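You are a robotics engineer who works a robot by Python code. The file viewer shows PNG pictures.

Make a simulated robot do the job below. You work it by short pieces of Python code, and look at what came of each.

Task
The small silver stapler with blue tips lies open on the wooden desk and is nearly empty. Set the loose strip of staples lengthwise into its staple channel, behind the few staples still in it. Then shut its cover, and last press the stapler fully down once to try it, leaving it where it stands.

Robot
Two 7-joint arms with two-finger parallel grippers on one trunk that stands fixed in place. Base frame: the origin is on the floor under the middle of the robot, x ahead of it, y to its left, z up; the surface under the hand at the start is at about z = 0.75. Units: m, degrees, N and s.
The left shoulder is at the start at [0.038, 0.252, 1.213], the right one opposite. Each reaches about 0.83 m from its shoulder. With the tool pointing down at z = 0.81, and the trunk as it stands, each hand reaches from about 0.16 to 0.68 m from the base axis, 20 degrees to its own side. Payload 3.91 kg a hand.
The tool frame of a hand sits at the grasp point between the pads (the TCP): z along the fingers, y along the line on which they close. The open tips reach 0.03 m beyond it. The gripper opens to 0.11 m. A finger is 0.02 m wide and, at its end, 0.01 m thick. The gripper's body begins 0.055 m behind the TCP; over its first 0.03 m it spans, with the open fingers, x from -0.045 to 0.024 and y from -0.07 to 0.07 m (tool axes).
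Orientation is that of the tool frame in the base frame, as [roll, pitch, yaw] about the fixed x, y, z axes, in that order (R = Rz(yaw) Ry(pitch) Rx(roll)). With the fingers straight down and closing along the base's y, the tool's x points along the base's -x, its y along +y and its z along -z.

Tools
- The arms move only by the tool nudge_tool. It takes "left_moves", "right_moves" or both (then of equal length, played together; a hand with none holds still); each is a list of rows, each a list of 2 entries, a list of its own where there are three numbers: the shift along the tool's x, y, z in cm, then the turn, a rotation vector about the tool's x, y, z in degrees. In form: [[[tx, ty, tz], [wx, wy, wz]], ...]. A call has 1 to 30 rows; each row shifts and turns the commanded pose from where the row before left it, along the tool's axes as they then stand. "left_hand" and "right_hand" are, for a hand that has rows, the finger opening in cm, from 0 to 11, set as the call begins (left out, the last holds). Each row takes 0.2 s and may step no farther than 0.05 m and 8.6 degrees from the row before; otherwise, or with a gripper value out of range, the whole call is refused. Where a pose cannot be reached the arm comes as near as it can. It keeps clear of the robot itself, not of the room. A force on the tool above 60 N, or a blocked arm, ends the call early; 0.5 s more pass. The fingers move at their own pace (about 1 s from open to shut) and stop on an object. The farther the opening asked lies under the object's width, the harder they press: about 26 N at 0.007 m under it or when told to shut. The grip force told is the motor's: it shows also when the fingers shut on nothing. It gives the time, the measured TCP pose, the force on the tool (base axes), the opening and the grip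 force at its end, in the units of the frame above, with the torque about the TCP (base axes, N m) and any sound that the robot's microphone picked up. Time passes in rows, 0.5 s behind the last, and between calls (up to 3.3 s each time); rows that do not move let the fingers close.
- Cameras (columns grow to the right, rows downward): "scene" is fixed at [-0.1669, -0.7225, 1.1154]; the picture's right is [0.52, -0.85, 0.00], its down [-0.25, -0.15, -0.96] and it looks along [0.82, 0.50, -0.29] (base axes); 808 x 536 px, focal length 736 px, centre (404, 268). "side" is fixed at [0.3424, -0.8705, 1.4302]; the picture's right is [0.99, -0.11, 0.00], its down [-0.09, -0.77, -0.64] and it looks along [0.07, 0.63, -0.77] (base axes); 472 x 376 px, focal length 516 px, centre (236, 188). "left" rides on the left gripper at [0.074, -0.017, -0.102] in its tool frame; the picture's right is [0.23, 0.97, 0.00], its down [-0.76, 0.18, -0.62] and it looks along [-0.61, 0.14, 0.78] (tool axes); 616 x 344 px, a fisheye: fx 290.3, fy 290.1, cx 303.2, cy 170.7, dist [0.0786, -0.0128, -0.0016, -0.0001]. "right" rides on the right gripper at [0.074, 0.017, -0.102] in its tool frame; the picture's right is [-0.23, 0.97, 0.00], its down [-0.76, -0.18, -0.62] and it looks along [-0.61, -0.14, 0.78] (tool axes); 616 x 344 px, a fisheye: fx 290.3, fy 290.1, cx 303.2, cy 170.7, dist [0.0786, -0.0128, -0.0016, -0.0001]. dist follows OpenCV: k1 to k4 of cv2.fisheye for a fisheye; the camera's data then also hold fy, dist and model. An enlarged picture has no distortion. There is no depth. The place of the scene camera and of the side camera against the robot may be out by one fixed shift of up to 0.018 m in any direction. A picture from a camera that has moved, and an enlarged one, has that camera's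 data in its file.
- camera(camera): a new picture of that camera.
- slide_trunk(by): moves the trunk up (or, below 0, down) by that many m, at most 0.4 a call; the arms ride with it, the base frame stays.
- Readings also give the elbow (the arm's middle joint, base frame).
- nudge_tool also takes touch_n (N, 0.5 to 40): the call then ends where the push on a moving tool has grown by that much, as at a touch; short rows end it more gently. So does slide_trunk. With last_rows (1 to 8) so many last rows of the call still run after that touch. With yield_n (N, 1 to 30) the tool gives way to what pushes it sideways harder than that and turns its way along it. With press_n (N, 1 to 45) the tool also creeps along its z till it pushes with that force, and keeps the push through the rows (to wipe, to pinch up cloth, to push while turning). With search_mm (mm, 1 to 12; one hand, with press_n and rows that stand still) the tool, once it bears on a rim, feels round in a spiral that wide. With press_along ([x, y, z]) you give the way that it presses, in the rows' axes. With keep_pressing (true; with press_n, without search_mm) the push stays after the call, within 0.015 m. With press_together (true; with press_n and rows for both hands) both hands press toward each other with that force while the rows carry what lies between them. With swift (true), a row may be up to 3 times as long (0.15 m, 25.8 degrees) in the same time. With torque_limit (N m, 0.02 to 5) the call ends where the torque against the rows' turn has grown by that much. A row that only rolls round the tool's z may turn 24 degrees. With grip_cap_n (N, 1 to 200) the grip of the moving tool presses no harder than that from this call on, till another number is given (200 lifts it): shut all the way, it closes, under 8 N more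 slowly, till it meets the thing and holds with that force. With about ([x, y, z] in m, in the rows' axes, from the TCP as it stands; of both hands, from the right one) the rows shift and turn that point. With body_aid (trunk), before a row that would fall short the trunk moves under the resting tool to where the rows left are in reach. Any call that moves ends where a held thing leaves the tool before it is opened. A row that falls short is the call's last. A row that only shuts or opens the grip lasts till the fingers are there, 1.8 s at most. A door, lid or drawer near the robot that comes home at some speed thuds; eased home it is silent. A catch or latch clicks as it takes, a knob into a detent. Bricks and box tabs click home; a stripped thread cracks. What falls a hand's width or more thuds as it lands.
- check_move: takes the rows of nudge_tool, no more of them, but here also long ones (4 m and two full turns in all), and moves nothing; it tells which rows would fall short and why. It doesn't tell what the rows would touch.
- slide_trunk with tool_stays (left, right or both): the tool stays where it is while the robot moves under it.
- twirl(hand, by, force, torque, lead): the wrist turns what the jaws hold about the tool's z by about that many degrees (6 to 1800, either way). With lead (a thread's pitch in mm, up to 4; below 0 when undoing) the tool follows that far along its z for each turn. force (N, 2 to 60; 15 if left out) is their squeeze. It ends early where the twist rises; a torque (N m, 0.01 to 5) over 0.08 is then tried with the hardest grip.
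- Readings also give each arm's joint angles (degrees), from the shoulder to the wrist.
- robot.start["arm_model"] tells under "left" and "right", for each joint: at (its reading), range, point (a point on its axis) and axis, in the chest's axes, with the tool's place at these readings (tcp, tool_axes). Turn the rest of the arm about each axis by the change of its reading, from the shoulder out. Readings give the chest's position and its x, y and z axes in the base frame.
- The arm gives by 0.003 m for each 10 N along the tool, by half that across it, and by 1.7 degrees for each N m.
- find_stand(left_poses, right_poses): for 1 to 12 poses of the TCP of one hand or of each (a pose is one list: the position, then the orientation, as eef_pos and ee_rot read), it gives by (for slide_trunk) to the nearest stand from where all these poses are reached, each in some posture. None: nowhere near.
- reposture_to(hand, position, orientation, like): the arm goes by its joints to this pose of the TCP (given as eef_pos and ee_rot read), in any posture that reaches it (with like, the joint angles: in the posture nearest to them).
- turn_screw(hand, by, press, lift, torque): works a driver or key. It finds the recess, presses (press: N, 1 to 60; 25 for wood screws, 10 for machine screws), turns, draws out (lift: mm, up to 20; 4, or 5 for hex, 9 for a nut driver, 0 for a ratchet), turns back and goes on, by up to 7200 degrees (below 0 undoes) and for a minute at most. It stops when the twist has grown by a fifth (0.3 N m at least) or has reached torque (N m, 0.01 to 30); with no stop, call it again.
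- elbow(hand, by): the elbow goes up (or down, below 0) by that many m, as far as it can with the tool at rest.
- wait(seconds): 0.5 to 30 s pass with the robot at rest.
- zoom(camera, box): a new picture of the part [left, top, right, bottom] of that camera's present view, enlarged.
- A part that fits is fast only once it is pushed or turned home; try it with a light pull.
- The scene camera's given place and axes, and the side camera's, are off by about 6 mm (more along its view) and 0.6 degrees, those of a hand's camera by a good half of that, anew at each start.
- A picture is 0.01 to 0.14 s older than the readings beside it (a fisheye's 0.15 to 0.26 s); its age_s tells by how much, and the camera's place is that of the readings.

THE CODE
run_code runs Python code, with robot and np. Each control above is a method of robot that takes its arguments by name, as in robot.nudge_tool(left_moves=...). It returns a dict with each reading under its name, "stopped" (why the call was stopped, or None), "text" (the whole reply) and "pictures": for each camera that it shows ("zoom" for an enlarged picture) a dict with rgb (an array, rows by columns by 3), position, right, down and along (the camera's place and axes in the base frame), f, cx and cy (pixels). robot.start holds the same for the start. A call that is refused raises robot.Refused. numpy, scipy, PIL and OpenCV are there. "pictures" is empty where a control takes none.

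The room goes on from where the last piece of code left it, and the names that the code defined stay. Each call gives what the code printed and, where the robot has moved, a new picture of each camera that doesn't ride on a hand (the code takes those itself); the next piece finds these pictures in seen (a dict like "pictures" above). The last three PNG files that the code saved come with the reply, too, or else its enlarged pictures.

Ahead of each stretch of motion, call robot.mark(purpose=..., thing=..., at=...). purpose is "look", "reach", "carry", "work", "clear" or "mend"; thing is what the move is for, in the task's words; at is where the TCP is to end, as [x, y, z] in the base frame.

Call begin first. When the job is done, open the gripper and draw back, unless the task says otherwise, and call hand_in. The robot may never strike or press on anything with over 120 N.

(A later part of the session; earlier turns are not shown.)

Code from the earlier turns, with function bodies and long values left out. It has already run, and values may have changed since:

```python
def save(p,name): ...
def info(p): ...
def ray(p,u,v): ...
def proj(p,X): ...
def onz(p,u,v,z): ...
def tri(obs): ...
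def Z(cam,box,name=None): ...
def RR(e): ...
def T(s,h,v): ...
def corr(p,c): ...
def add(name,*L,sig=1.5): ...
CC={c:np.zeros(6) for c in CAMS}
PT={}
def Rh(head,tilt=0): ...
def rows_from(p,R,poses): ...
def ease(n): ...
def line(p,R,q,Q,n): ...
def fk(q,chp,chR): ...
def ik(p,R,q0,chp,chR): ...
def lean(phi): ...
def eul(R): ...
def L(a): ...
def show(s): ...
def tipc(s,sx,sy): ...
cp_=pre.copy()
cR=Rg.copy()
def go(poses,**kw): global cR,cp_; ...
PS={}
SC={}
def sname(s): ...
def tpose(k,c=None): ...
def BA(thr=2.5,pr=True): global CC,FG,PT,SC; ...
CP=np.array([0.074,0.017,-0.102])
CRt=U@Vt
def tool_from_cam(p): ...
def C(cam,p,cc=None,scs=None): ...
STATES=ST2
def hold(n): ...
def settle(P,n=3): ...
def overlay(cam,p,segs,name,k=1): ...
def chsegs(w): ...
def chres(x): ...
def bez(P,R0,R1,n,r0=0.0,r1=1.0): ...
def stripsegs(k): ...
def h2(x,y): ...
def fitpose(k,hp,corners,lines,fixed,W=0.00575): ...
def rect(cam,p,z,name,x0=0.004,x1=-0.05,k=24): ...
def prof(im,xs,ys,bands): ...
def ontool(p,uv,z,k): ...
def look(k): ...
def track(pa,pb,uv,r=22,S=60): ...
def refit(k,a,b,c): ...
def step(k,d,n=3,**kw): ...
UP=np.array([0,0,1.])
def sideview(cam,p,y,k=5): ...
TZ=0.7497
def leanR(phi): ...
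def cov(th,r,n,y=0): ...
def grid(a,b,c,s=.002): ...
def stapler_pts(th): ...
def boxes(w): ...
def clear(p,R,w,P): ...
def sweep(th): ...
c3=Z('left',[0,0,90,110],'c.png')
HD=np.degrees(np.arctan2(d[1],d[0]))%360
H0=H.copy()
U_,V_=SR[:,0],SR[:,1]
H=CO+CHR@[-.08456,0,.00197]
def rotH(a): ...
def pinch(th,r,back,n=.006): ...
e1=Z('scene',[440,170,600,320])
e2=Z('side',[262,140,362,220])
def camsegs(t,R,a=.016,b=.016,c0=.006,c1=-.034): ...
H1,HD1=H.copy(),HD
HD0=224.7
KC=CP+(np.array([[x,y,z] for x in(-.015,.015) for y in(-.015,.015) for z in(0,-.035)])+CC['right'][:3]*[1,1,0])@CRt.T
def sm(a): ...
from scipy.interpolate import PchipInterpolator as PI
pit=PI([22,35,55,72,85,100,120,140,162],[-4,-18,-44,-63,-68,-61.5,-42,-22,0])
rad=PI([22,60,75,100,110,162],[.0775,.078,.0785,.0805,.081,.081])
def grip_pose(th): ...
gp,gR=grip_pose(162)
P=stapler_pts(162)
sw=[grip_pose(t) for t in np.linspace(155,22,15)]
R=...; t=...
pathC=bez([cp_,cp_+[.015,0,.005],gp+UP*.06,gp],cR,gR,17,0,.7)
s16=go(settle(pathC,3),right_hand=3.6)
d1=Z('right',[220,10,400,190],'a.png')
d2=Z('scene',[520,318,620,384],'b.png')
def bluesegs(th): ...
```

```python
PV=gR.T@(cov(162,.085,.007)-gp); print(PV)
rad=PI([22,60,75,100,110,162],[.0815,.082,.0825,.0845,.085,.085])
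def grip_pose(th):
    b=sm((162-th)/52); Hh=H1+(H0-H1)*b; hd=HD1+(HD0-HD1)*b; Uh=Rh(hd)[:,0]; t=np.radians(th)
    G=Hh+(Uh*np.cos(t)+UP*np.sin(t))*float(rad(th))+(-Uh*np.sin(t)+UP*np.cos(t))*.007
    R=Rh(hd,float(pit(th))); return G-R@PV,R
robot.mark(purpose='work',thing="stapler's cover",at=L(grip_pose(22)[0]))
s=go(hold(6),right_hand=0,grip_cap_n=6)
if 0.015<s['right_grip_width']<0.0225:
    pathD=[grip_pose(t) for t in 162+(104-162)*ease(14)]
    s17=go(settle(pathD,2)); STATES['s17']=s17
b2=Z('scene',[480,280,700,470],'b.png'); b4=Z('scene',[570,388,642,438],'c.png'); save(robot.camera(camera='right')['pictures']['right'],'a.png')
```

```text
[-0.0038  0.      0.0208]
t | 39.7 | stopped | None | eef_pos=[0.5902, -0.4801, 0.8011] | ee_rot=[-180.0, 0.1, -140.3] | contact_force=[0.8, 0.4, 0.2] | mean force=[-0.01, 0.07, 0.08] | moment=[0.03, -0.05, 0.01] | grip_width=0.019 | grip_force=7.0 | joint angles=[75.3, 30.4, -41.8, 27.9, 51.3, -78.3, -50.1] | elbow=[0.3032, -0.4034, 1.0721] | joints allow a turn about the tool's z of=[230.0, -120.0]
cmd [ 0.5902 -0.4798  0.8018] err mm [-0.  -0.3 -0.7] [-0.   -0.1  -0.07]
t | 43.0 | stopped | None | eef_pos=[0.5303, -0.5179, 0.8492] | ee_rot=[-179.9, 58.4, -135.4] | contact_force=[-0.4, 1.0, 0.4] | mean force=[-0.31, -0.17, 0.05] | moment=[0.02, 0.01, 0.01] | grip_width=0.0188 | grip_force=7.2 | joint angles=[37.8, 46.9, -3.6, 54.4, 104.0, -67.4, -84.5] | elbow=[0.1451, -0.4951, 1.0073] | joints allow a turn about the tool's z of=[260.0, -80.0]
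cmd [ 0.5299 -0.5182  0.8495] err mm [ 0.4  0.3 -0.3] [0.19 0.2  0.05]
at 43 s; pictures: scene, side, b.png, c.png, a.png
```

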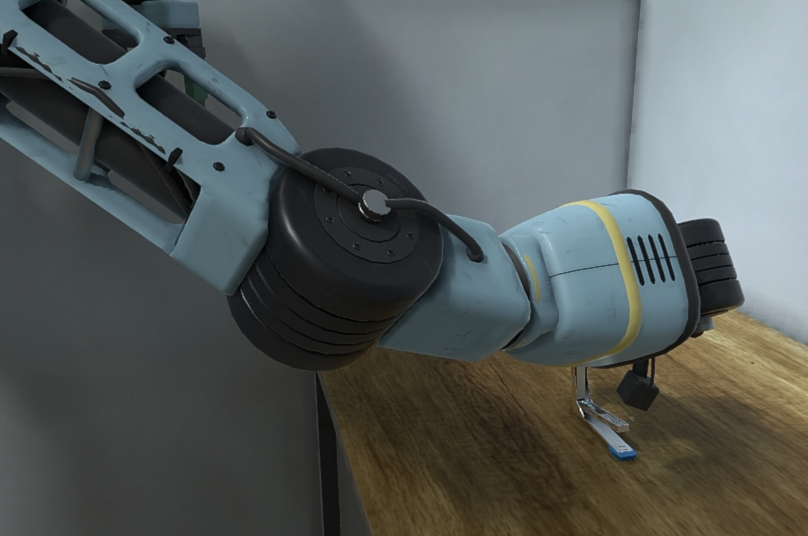

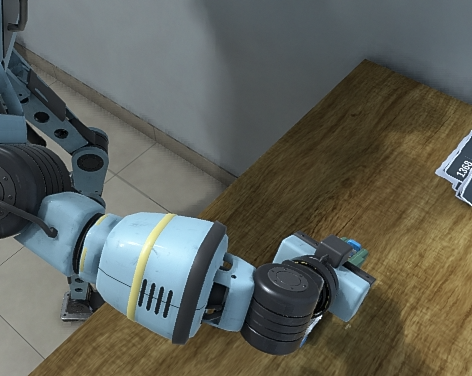

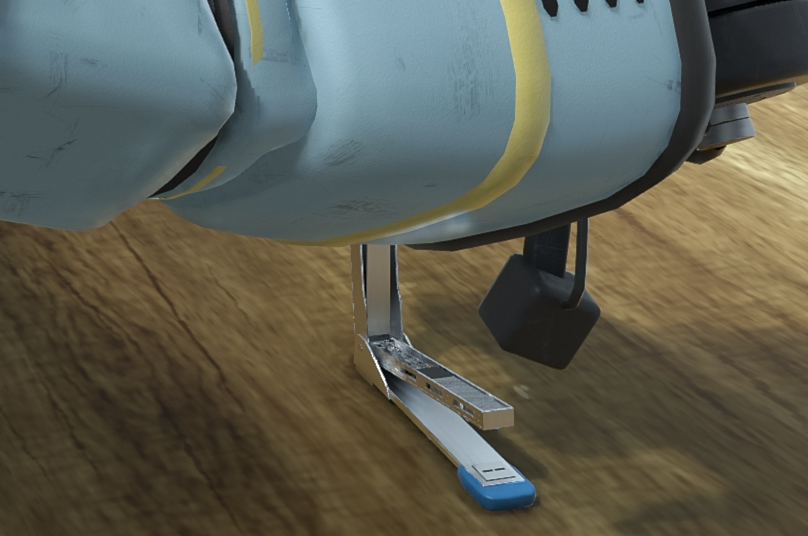

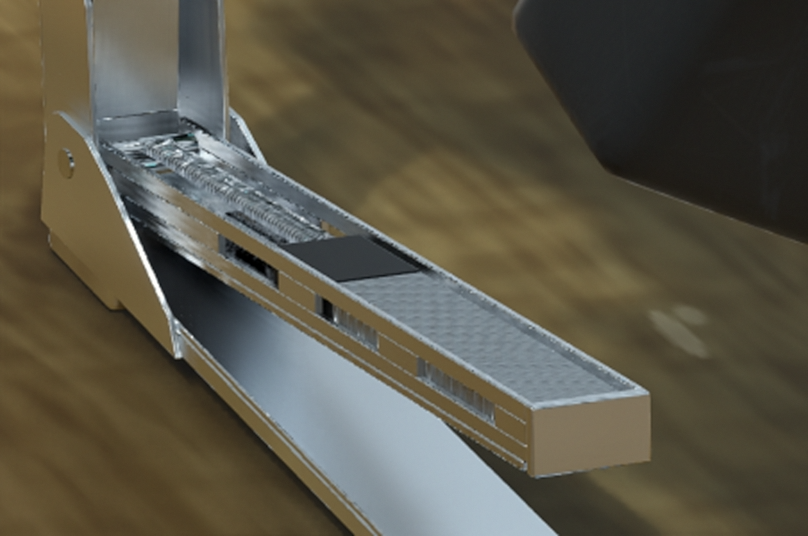

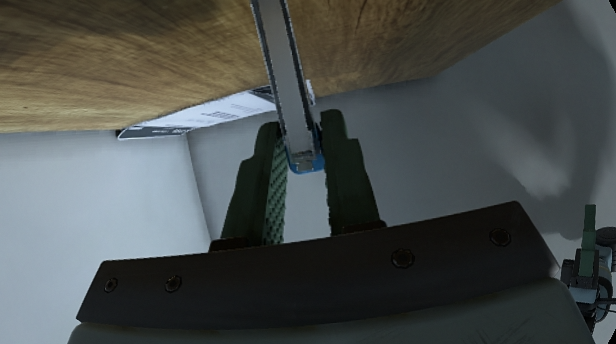

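```python
pathE=[grip_pose(t) for t in 104+(58-104)*ease(12)]
print(max(np.linalg.norm(r[1]) for r in rows_from(cp_,cR,pathE)))
s18=go(settle(pathE,2)); STATES['s18']=s18
b2=Z('scene',[520,320,700,470],'b.png'); b5=Z('scene',[570,388,642,438],'c.png'); save(robot.camera(camera='right')['pictures']['right'],'a.png')
```

```text
4.707597426567009
t | 45.9 | stopped | None | eef_pos=[0.4843, -0.5628, 0.848] | ee_rot=[-179.5, 48.1, -135.1] | contact_force=[0.5, 0.0, 5.1] | mean force=[0.09, 0.03, 5.73] | moment=[0.09, -0.06, -0.02] | grip_width=0.0194 | grip_force=5.0 | joint angles=[31.7, 54.0, -2.9, 59.0, 100.8, -68.8, -80.3] | elbow=[0.1155, -0.5172, 1.0276] | joints allow a turn about the tool's z of=[260.0, -90.0]
cmd [ 0.4851 -0.5625  0.8457] err mm [-0.8 -0.3  2.3] [ 0.35 -0.34 -0.13]
at 46 s; pictures: scene, side, b.png, c.png, a.png
```

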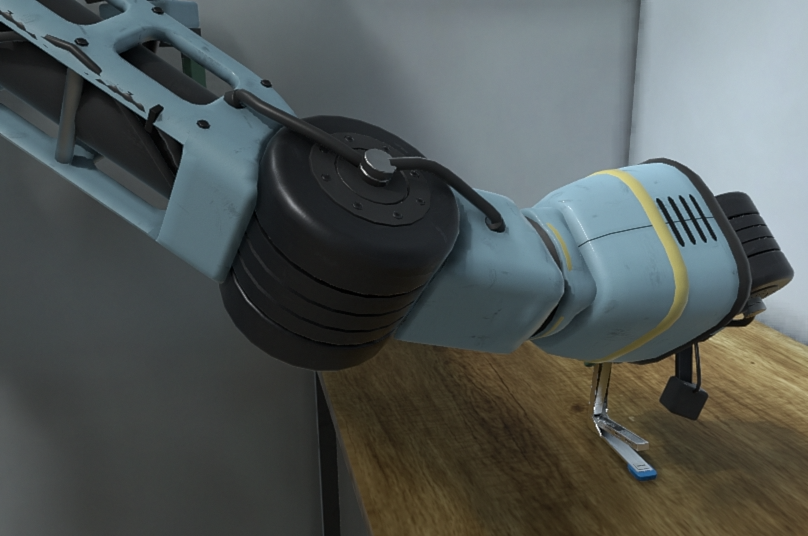

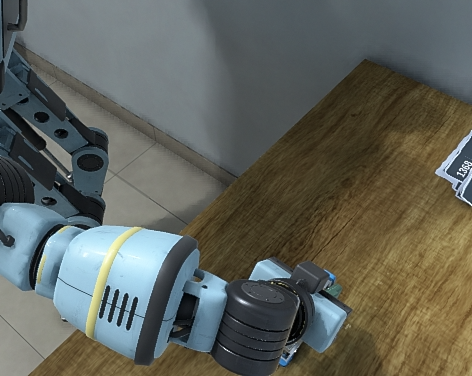

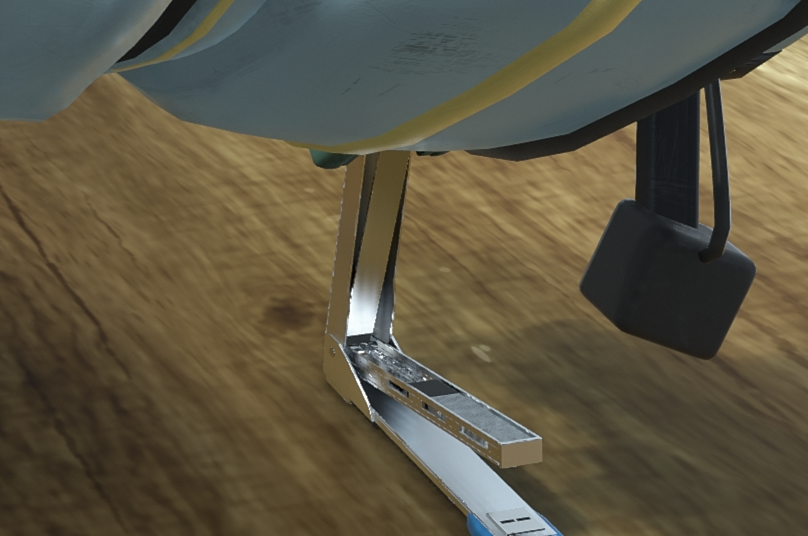

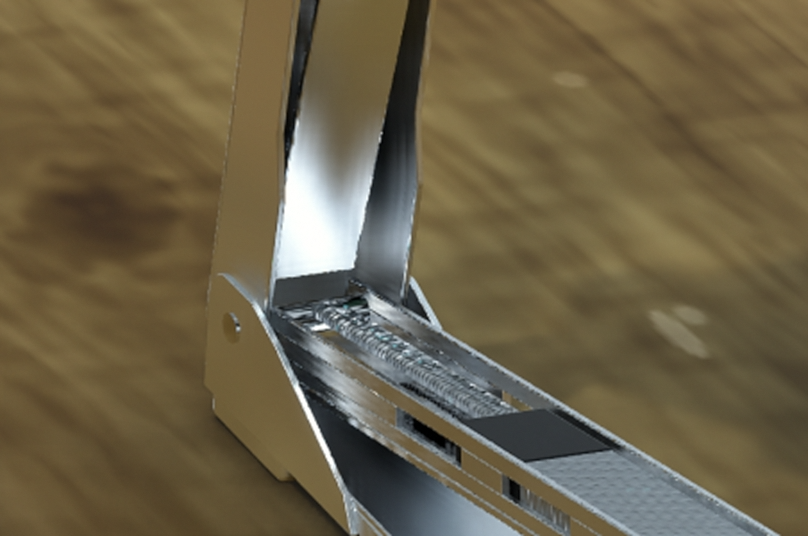

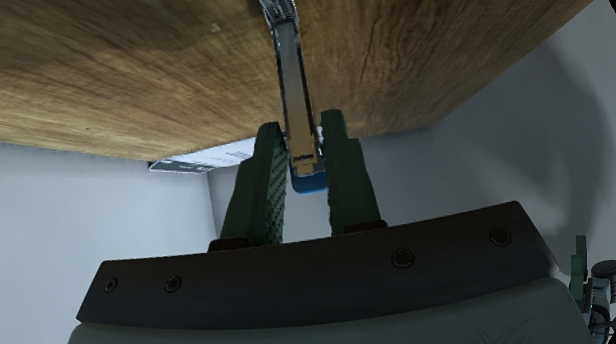

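```python
hL=onz(C('scene',b5),232,324,.7614); fL=onz(C('scene',b2),501,444,.7789); fR=onz(C('scene',b2),542,436,.7785)
print(hL,hL-PT['hingeL'],fL-PT['frontL'],fR-PT['frontR'])
j1=Z('right',[200,0,410,210],'a.png'); PS[id(j1)]='s18'; j2=Z('right',[255,110,355,210],'b.png'); PS[id(j2)]='s18'; j3=Z('left',[0,0,70,70],'c.png')
```

```text
[ 0.4946 -0.5428  0.7614] [-0.0237 -0.0254  0.    ] [-0.0249 -0.0251 -0.    ] [-0.0237 -0.0247  0.    ]
at 46 s; pictures: a.png, b.png, c.png
```

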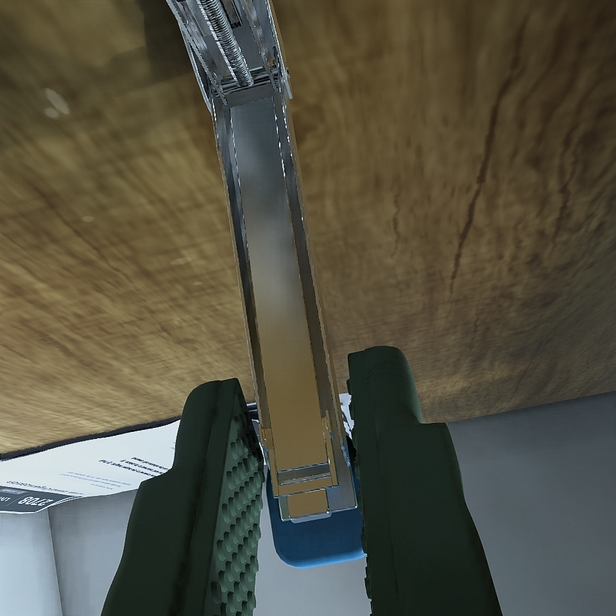

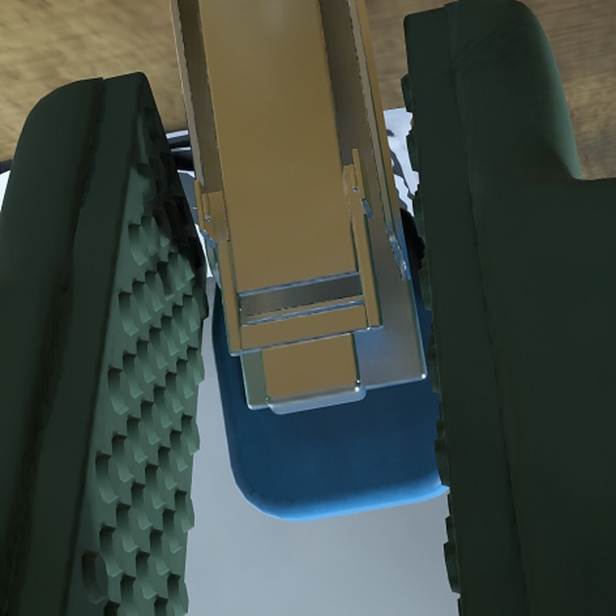

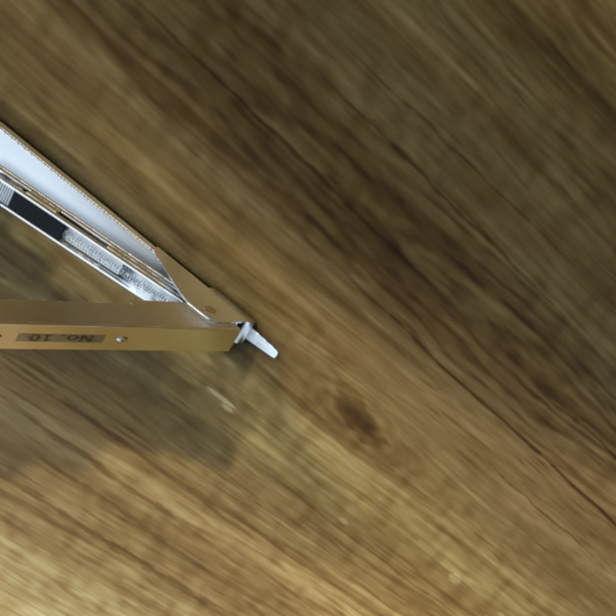

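```python
fc=(fL+fR)/2; d=(fL-V_*.006)-(hL-V_*.0087); HD=np.degrees(np.arctan2(d[1],d[0]))%360; print(HD)
HD=224.5; SR=Rh(HD);U_,V_=SR[:,0],SR[:,1]; H=hL-V_*.0087; H2=H.copy(); print(H,H-H0)
def onside(q,uv,y):
    o,d=ray(q,*uv);X=o+d*((H+V_*y-o)@V_)/(d@V_);return np.array([(X-H)@U_,X[2]-H[2]])*1000
for q,a,b in((C('scene',b5),(218,272),(246,0)),(C('left',j3),(235,322),(0,324))):
    A,B=onside(q,a,.007),onside(q,b,.007);print(A,B,np.degrees(np.arctan2(*(B-A)[::-1])))
t,R=tpose('s18'); print('pad tip',(t+R[:,2]*.03-H)@U_,(t+R[:,2]*.03-H)[2],(t+R[:,2]*.03-H)@V_)
for th in(76,79,82,85): print(th,proj(C('right',j2),cov(th,.0905,-.008)),[ (R.T@(cov(th,r,.007)-t)*1000).round(1) for r in(.073,.085,.093)])
```

```text
224.13203634776175
[ 0.5007 -0.549   0.7614] [-0.0238 -0.0254  0.    ]
[-6.4203  1.8737] [-4.6135 30.8865] 86.43634905931994
[-3.9846 -5.2197] [ 0.0408 61.7274] 86.55900351846076
pad tip -0.0009462155980840136 0.06656578620638942 0.0015457687906346726
76 [254.1269 355.6171] [array([ 3.5, -1.6, 17.2]), array([-3.3, -1.6,  7.3]), array([-7.8, -1.7,  0.7])]
79 [269.6741 380.6175] [array([ 0.6, -1.6, 19.8]), array([-6.7, -1.6, 10.2]), array([-11.5,  -1.7,   3.8])]
82 [283.7039 400.471 ] [array([-2.2, -1.6, 22.4]), array([-9.9, -1.7, 13.2]), array([-15.1,  -1.7,   7.1])]
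85 [296.3137 415.6315] [array([-4.8, -1.6, 25.2]), array([-13. ,  -1.7,  16.5]), array([-18.5,  -1.7,  10.6])]
at 46 s; pictures: none, as the robot has not moved
```

```python
pb,Rb=cp_+UP*.0018,cR.copy(); pathF=[]
n=14
for i in range(1,n+1):
    a=i/n; b=sm((a-.1)/.85); D=rotH(19.5*sm((a-.05)/.95))
    lift=-.0018*(1-sm(a/.15))+.0012*sm(a/.2)*(1-sm((a-.75)/.25))
    pathF.append((H2+(H0-H2)*b+D@(pb-H2)+UP*lift,D@Rb))
print([round(((p+KC@R.T)[:,2].min()-TZ)*1000) for p,R in pathF])
ck=robot.check_move(right_moves=rows_from(cp_,cR,pathF))['text']; print(ck)
if 'every row' in ck:
    robot.mark(purpose='mend',thing="stapler's cover",at=L(pathF[-1][0]))
    s19=go(settle(pathF,2)); STATES['s19']=s19
    b2=Z('scene',[520,350,700,470],'b.png'); b6=Z('scene',[570,388,642,438],'c.png'); j4=Z('right',[200,0,410,210],'a.png'); PS[id(j4)]='s19'
```

```text
[90, 91, 88, 84, 79, 73, 65, 58, 51, 44, 38, 33, 29, 28]
every row is in reach
t | 49.3 | stopped | None | eef_pos=[0.4882, -0.5551, 0.8365] | ee_rot=[-179.6, 67.3, -135.1] | contact_force=[0.0, 0.3, 0.2] | mean force=[-0.18, -0.62, 1.11] | moment=[0.03, 0.0, -0.02] | grip_width=0.0169 | grip_force=4.2 | joint angles=[35.0, 45.8, 5.3, 43.5, 111.8, -75.7, -99.0] | elbow=[0.1371, -0.4902, 1.003] | joints allow a turn about the tool's z of=[280.0, -70.0]
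cmd [ 0.4893 -0.5564  0.8357] err mm [-1.1  1.3  0.8] [ 0.18 -0.04 -0.02]
at 49 s; pictures: scene, side, b.png, c.png, a.png
```

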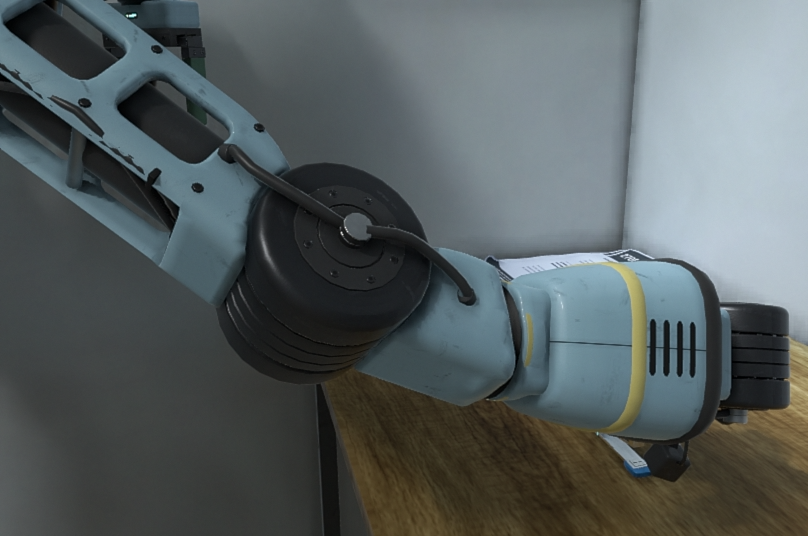

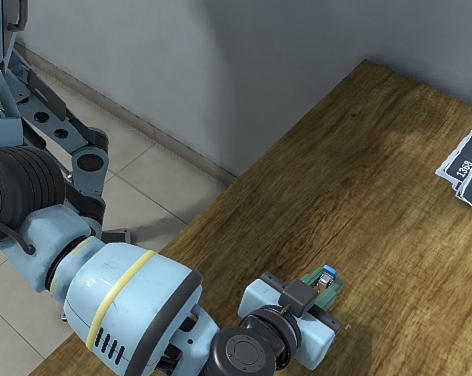

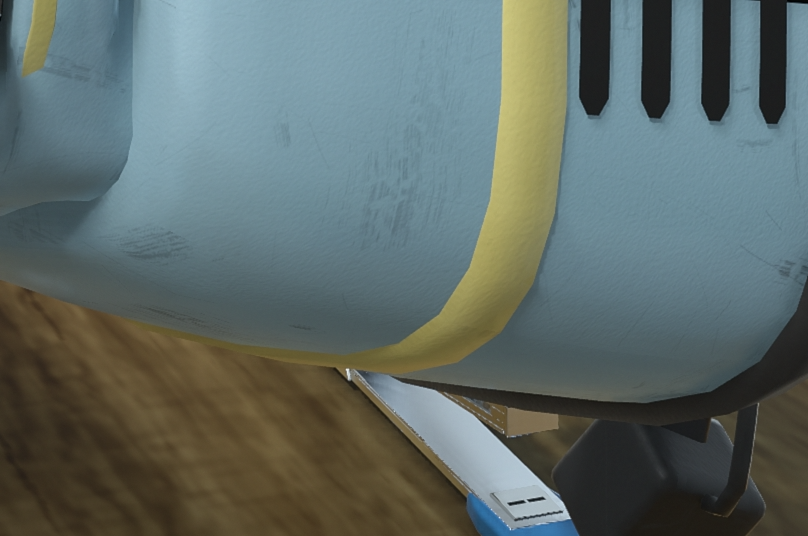

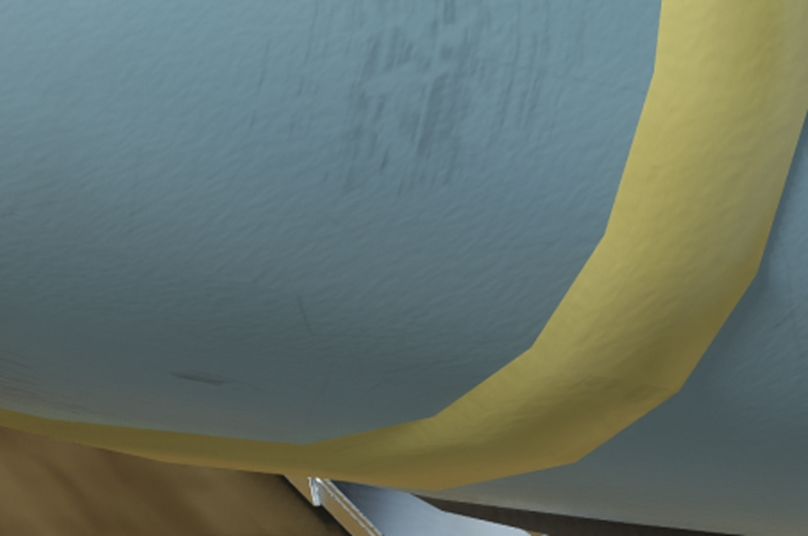

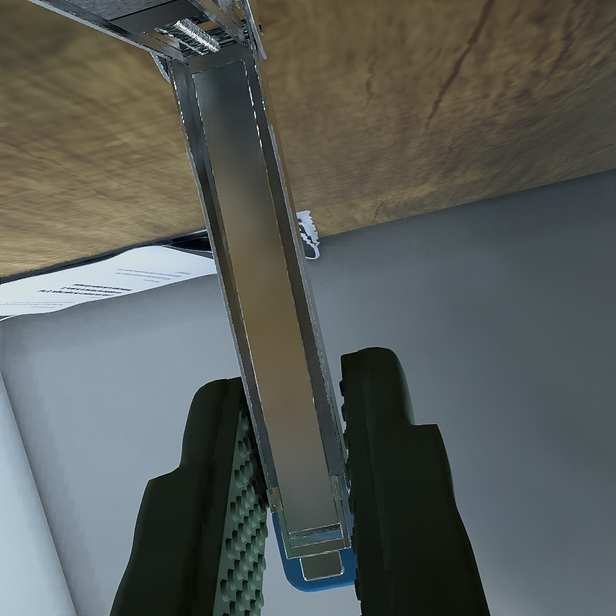

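```python
j5=Z('left',[0,0,70,70],'a.png'); j6=Z('side',[290,250,360,306]); overlay('side',j6,[],'b.png',2); j7=robot.camera(camera='right')['pictures']['right']; save(j7,'c.png')
ck_=onz(C('scene',b6),318,506,.7526); print(ck_-PT['cheekL'],(ck_-PT['cheekL'])@U_,(ck_-PT['cheekL'])@V_)
```

```text
[-0.0207 -0.021   0.    ] 0.029471471628402787 -0.00046913623324936756
at 49 s; pictures: a.png, b.png, c.png
```

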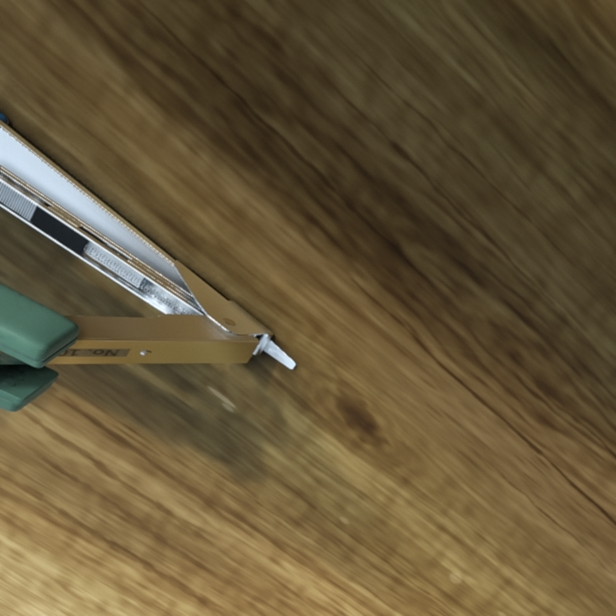

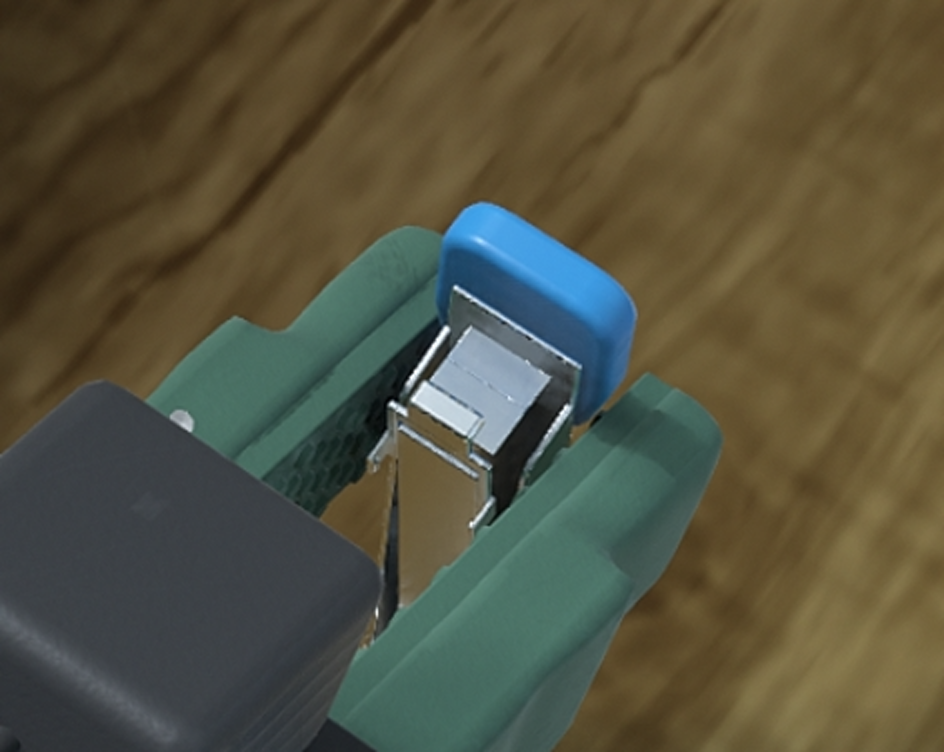

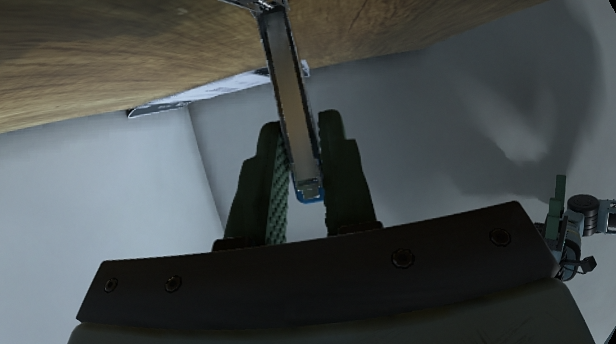

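```python
H=H0+U_*.0293-V_*.0006; H3=H.copy()
q=C('left',j5);A,B=onside(q,(255,335),.007),onside(q,(78,338),.007);print(A,B,np.degrees(np.arctan2(*(B-A)[::-1])))
for th in(84,86,88): print(th,proj(C('side',j6),cov(th,.095,.007))*2,proj(C('side',j6),cov(th,.0905,-.008))*2)
TH=86.5; R2=Rh(HD,17); G2=cov(TH,.085,.0065); gp2=G2-R2[:,2]*.018
def rig(th,b,lift=0):
    D=rotH(TH-th); return H3+(H0-H3)*b+D@(gp2-H3)+UP*lift,D@R2
G1=cp_+cR[:,2]*.018
pathG=hold(1)+[(g-R[:,2]*.018,R) for g,R in line(G1,cR,G2,R2,16)]
n=15; pathH=[rig(TH+(21-TH)*sm(i/n),sm(i/n/.8),.0007*sm(i/n/.2)*(1-sm((i/n-.8)/.2))) for i in range(1,n+1)]
print([round(((p+KC@R.T)[:,2].min()-TZ)*1000) for p,R in pathG+pathH])
print(max(np.linalg.norm(r[1]) for r in rows_from(cp_,cR,pathG+pathH)),min(clear(p,R,.034,stapler_pts(TH))[0] for p,R in pathG))
ck=robot.check_move(right_moves=rows_from(cp_,cR,pathG+pathH[::2]))['text']; print(ck)
if 'every row' in ck:
    robot.mark(purpose='mend',thing="stapler's cover",at=L(gp2))
    s20=go(settle(pathG,3),right_hand=3.4); STATES['s20']=s20; SC['s20']=np.r_[cp_-s20['right_eef_pos'],0,0,0]
    d1=Z('right',[220,10,400,190]); PS[id(d1)]='s20'; d2=Z('scene',[500,300,740,490]); d3=Z('side',[290,250,360,306])
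    overlay('right',d1,bluesegs(TH),'a.png'); overlay('scene',d2,bluesegs(TH),'b.png'); overlay('side',d3,bluesegs(TH),'c.png')
```

```text
[-4.6271 -5.5529] [-1.2493 48.0278] 86.39270866729345
84 [536.2884 308.9633] [444.7155 443.6057]
86 [555.2396 285.3853] [463.5103 418.3806]
88 [573.9204 262.5516] [482.186  393.6945]
[28, 31, 39, 53, 70, 89, 108, 128, 147, 166, 183, 197, 208, 216, 221, 224, 225, 225, 223, 219, 212, 203, 190, 173, 155, 135, 115, 95, 78, 64, 55, 52]
7.858487914964694 4.6
every row is in reach
t | 53.6 | stopped | None | eef_pos=[0.5083, -0.5392, 0.8633] | ee_rot=[179.8, -16.7, -135.8] | contact_force=[-0.1, 0.8, 0.7] | mean force=[-0.25, 0.04, 0.19] | moment=[0.0, -0.01, -0.01] | grip_width=0.0338 | grip_force=0.0 | joint angles=[68.4, 46.3, -44.7, 56.6, 49.0, -99.4, -44.6] | elbow=[0.241, -0.4776, 1.0733] | joints allow a turn about the tool's z of=[250.0, -130.0]
cmd [ 0.5087 -0.5399  0.8638] err mm [-0.4  0.7 -0.5] [-0.29 -0.3   0.29]
at 54 s; pictures: scene, side, a.png, b.png, c.png
```

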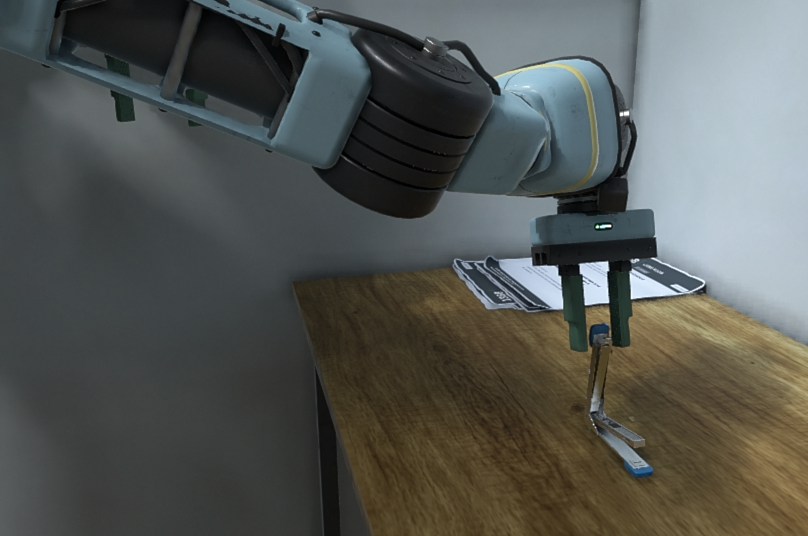

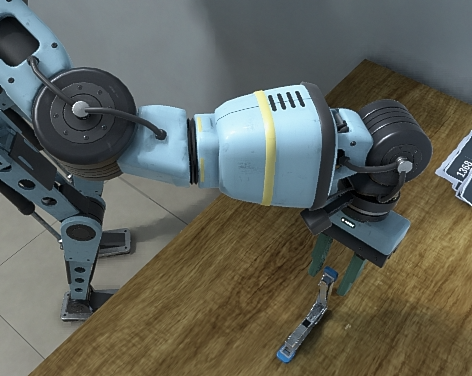

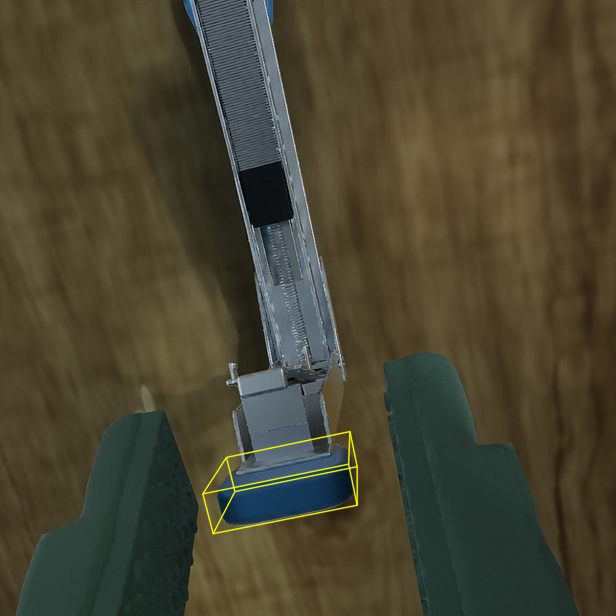

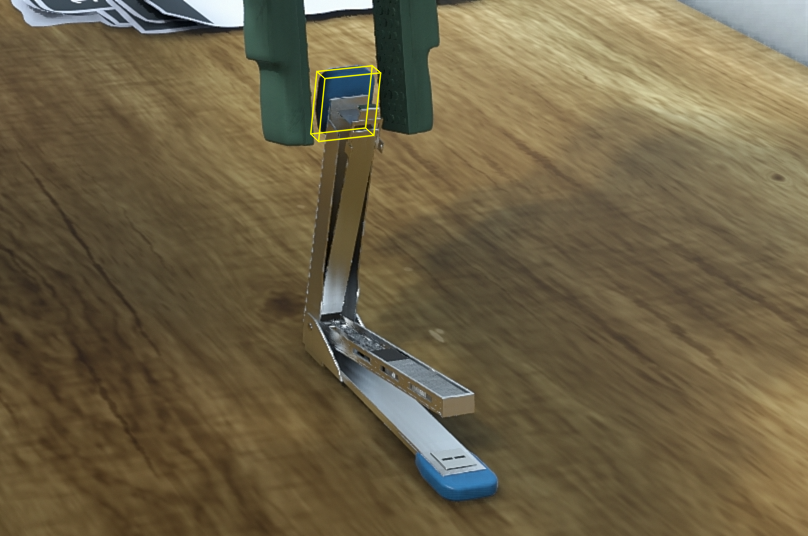

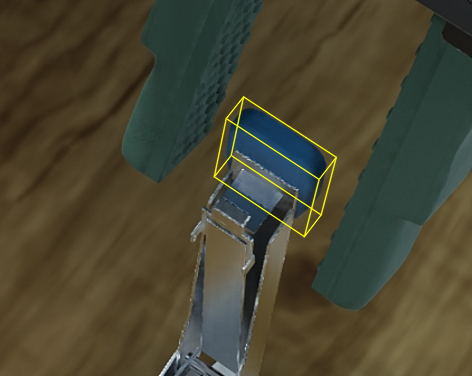

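```python
n=16; pathH=[rig(TH+(19-TH)*sm(i/n),sm(i/n/.8),.0007*sm(i/n/.2)*(1-sm((i/n-.8)/.2))) for i in range(1,n+1)]
robot.mark(purpose='work',thing="stapler's cover",at=L(pathH[-1][0]))
s=go(hold(5),right_hand=0,grip_cap_n=16)
if 0.015<s['right_grip_width']<0.0225:
    s21=go(settle(pathH,2)); STATES['s21']=s21
b2=Z('scene',[540,370,690,470],'b.png'); j8=Z('left',[0,0,70,70],'c.png'); j9=Z('right',[200,0,410,210],'a.png'); PS[id(j9)]='s21'
```

```text
t | 55.6 | stopped | None | eef_pos=[0.5087, -0.5391, 0.8634] | ee_rot=[179.7, -17.1, -135.6] | contact_force=[-0.7, -0.4, 0.7] | mean force=[-0.06, 0.26, 0.21] | moment=[-0.02, 0.01, 0.01] | grip_width=0.0185 | grip_force=14.7 | joint angles=[68.7, 46.0, -45.0, 56.1, 48.7, -99.7, -44.7] | elbow=[0.2429, -0.4796, 1.0738] | joints allow a turn about the tool's z of=[250.0, -130.0]
cmd [ 0.5087 -0.5399  0.8638] err mm [-0.   0.8 -0.4] [-0.33  0.1   0.1 ]
t | 59.3 | stopped | None | eef_pos=[0.4592, -0.5883, 0.8074] | ee_rot=[179.6, 50.5, -135.8] | contact_force=[0.2, 0.6, -0.7] | mean force=[-0.17, -0.18, -0.07] | moment=[-0.03, 0.0, 0.02] | grip_width=0.0185 | grip_force=14.7 | joint angles=[32.7, 52.8, -4.6, 46.7, 107.4, -70.5, -93.1] | elbow=[0.121, -0.5153, 1.023] | joints allow a turn about the tool's z of=[270.0, -80.0]
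cmd [ 0.4588 -0.5881  0.8067] err mm [ 0.4 -0.2  0.7] [-0.17 -0.    0.19]
heard: click
at 59 s; pictures: scene, side, b.png, c.png, a.png
```

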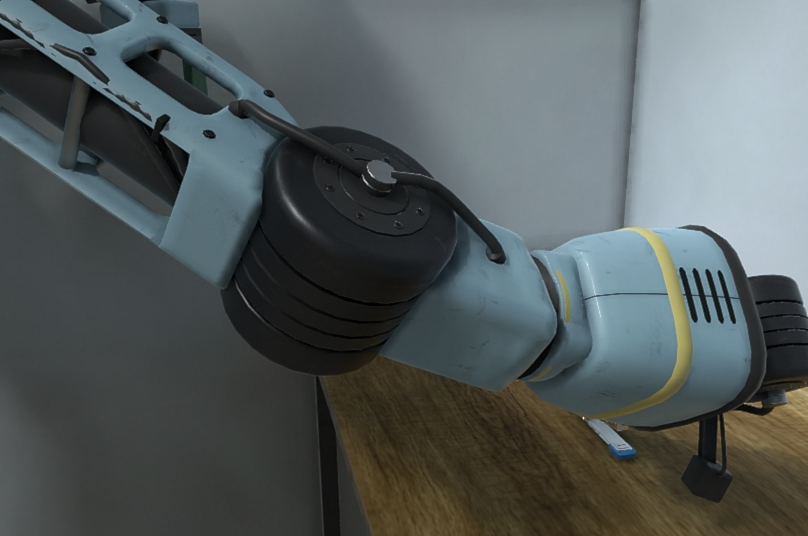

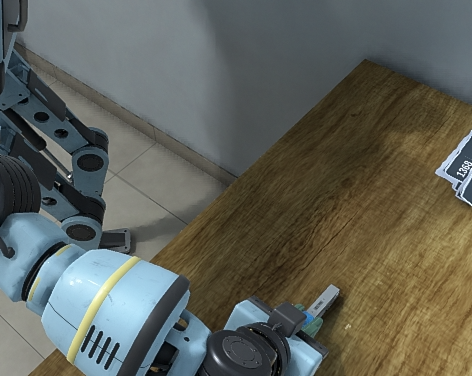

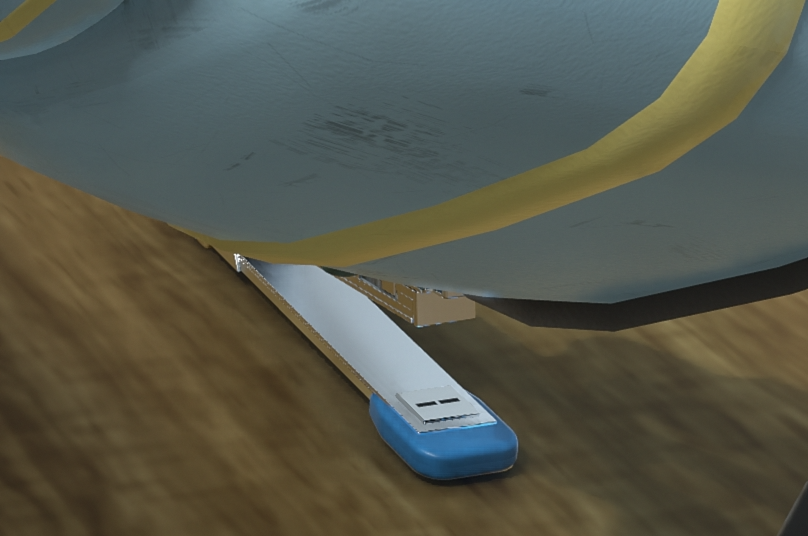

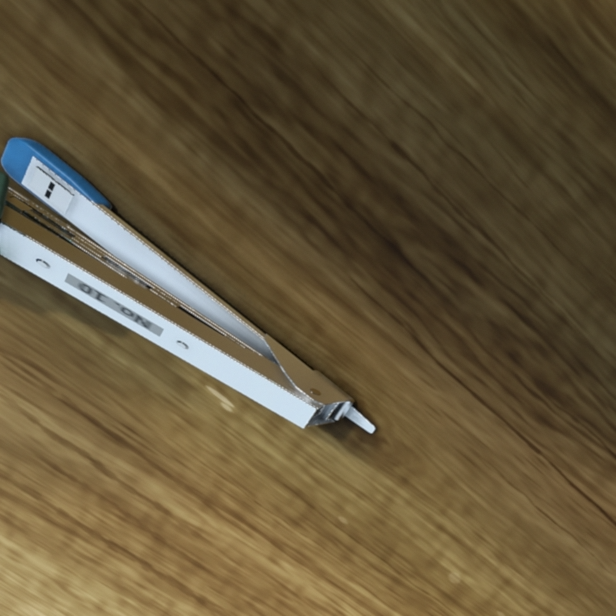

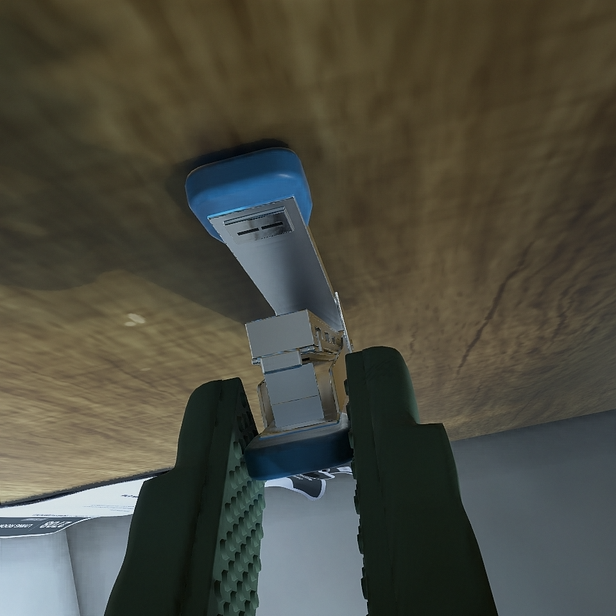

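```python
ck_=onz(C('scene',b2),240,271,.7526)-PT['cheekL']; print('offset',ck_@U_,ck_@V_)
H=H0+ck_
top=H+U_*.079; top[2]=0.8085+.03
Rm=Rh(HD,-16); mid=H+U_*.084; mid[2]=0.818; mid=mid-Rm[:,2]*.03
pathI=hold(1)+bez([cp_,cp_+UP*.02,mid],cR,Rm,10)
pathJ=line(mid,Rm,top,SR,7)
P=stapler_pts(19); print([float(clear(p,R,.032,P)[0]) for p,R in pathI],[float(clear(p,R,0,P)[0]) for p,R in pathJ],max(np.linalg.norm(r[1]) for r in rows_from(cp_,cR,pathI+pathJ)))
ck=robot.check_move(right_moves=rows_from(cp_,cR,pathI+pathJ+[(top-UP*.055,SR)]))['text']; print(ck)
if 'every row' in ck:
    robot.mark(purpose='clear',thing="stapler's cover",at=L(mid)); go(pathI,right_hand=3.2)
    robot.mark(purpose='reach',thing='stapler',at=L(top)); s22=go(settle(pathJ,2),right_hand=0); STATES['s22']=s22; SC['s22']=np.r_[cp_-s22['right_eef_pos'],0,0,0]
    d1=Z('right',[240,40,380,180]); PS[id(d1)]='s22'; d2=Z('scene',[540,366,690,466],'b.png'); d3=Z('side',[270,275,360,355])
    overlay('right',d1,bluesegs(19),'a.png'); overlay('side',d3,bluesegs(19),'c.png',2)
```

```text
offset -0.0008498805734124887 -0.001132003940144658
[4.4, 4.4, 4.4, 4.4, 4.5, 4.7, 4.8, 7.5, 11.4, 14.3, 15.3] [13.8, 12.4, 10.7, 9.0, 7.6, 6.7, 6.4] 7.435316351999994
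every row is in reach
t | 62.2 | stopped | None | eef_pos=[0.4601, -0.589, 0.8467] | ee_rot=[179.9, 16.0, -135.5] | contact_force=[0.1, 0.2, -0.2] | moment=[-0.02, 0.02, 0.01] | grip_width=0.033 | grip_force=0.1 | joint angles=[41.6, 63.0, -23.0, 67.3, 79.6, -74.8, -57.6] | elbow=[0.1273, -0.5425, 1.0767] | joints allow a turn about the tool's z of=[230.0, -110.0]
cmd [ 0.4601 -0.5884  0.8468] err mm [-0.  -0.6 -0.1] [-0.1  0.  -0. ]
t | 64.1 | stopped | None | eef_pos=[0.4681, -0.5788, 0.8387] | ee_rot=[179.9, 0.0, -135.4] | contact_force=[-0.2, 0.5, 0.4] | mean force=[0.29, -0.31, 0.13] | moment=[0.02, 0.01, 0.05] | grip_width=0.0 | grip_force=20.6 | joint angles=[52.6, 57.9, -33.1, 65.3, 63.9, -84.8, -49.8] | elbow=[0.1679, -0.5253, 1.0681] | joints allow a turn about the tool's z of=[280.0, -120.0]
cmd [ 0.4696 -0.5791  0.8385] err mm [-1.5  0.3  0.2] [-0.1  0.  -0.1]
at 64 s; pictures: scene, side, b.png, a.png, c.png
```

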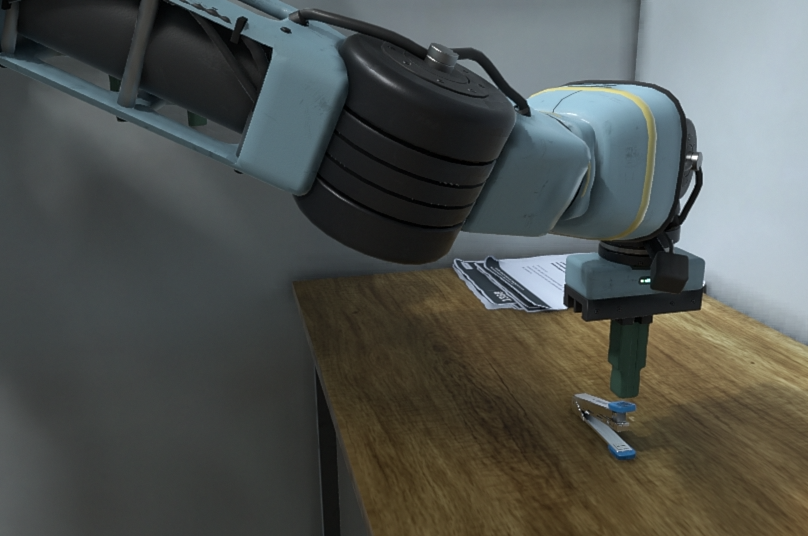

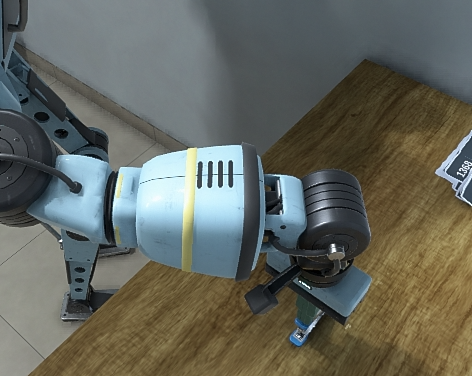

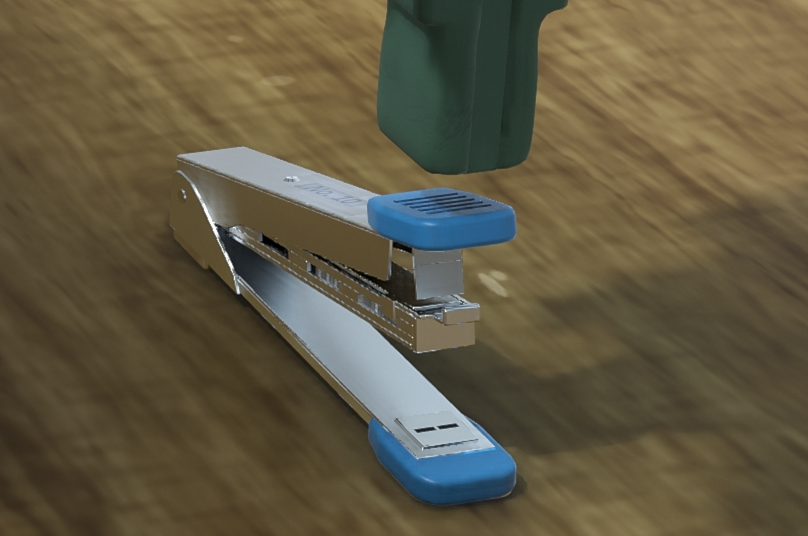

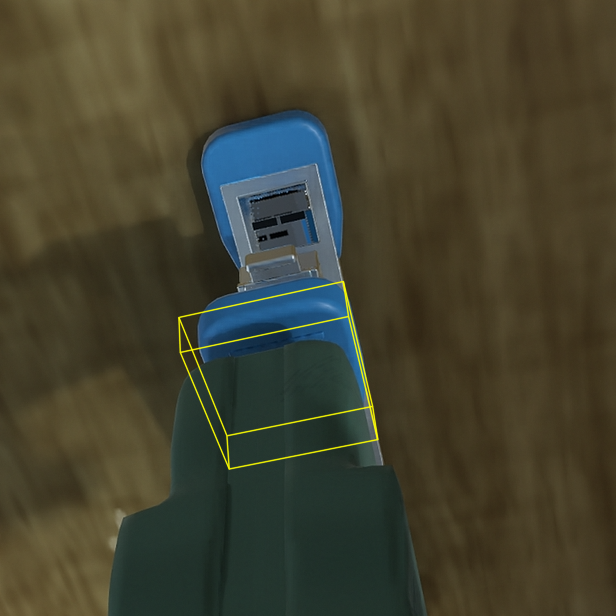

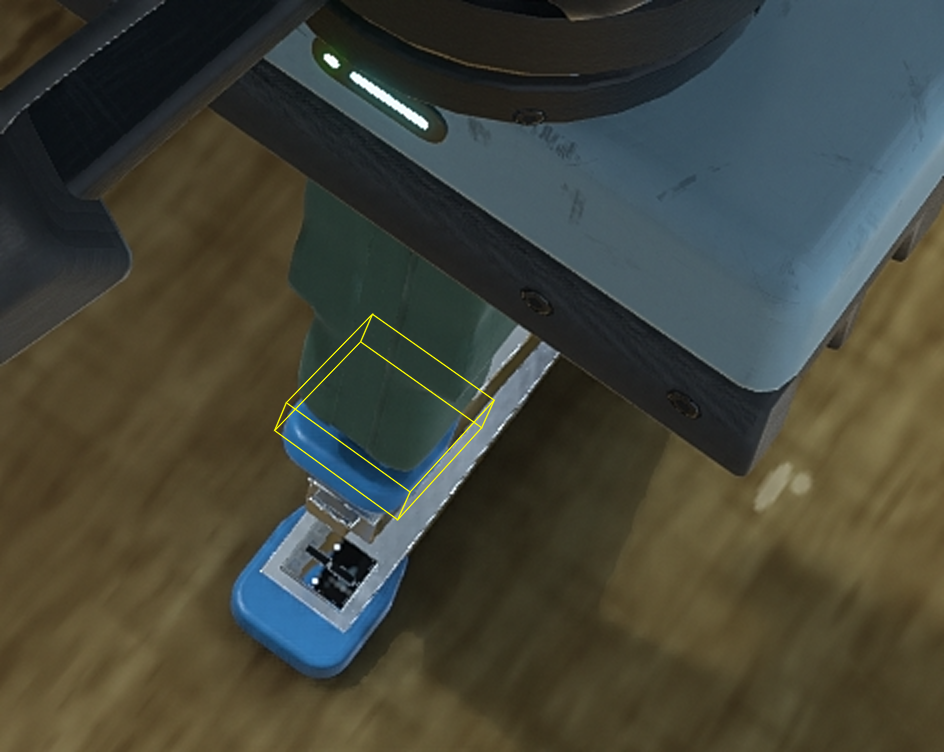

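```python
pre_pic=d2
def press_pose(z):
    th=np.arcsin(np.clip((z-H[2])/np.hypot(.089,.0095),0,1))-np.arctan2(.0095,.089); th=np.clip(th,0,np.radians(19))
    u=.089*np.cos(th)-.0095*np.sin(th)-.009
    u+=(.079-u)*sm((z-.8015)/.007)
    p=H+U_*u+V_*.0005; p[2]=z+.03; return p,SR
pathK=[press_pose(z) for z in .8085+(.765-.8085)*ease(13)]
robot.mark(purpose='work',thing='stapler',at=L(pathK[-1][0]))
s23=go(settle(pathK,2))
d4=Z('scene',[560,385,672,469],'a.png'); d5=Z('scene',[595,425,655,465],'b.png'); d6=Z('left',[0,0,70,70],'c.png')
```

```text
t | 67.2 | stopped | None | eef_pos=[0.4679, -0.5801, 0.8052] | ee_rot=[-180.0, 0.0, -135.5] | contact_force=[-2.7, -0.4, 18.3] | mean force=[-2.79, 0.27, 18.99] | moment=[-0.02, 0.12, 0.01] | grip_width=0.0 | grip_force=20.4 | joint angles=[51.7, 54.8, -33.7, 60.0, 62.4, -80.8, -52.1] | elbow=[0.1729, -0.5137, 1.0542] | joints allow a turn about the tool's z of=[280.0, -120.0]
cmd [ 0.4685 -0.5795  0.795 ] err mm [-0.6 -0.6 10.2] [ 0. -0. -0.]
heard: click
at 67 s; pictures: scene, side, a.png, b.png, c.png
```

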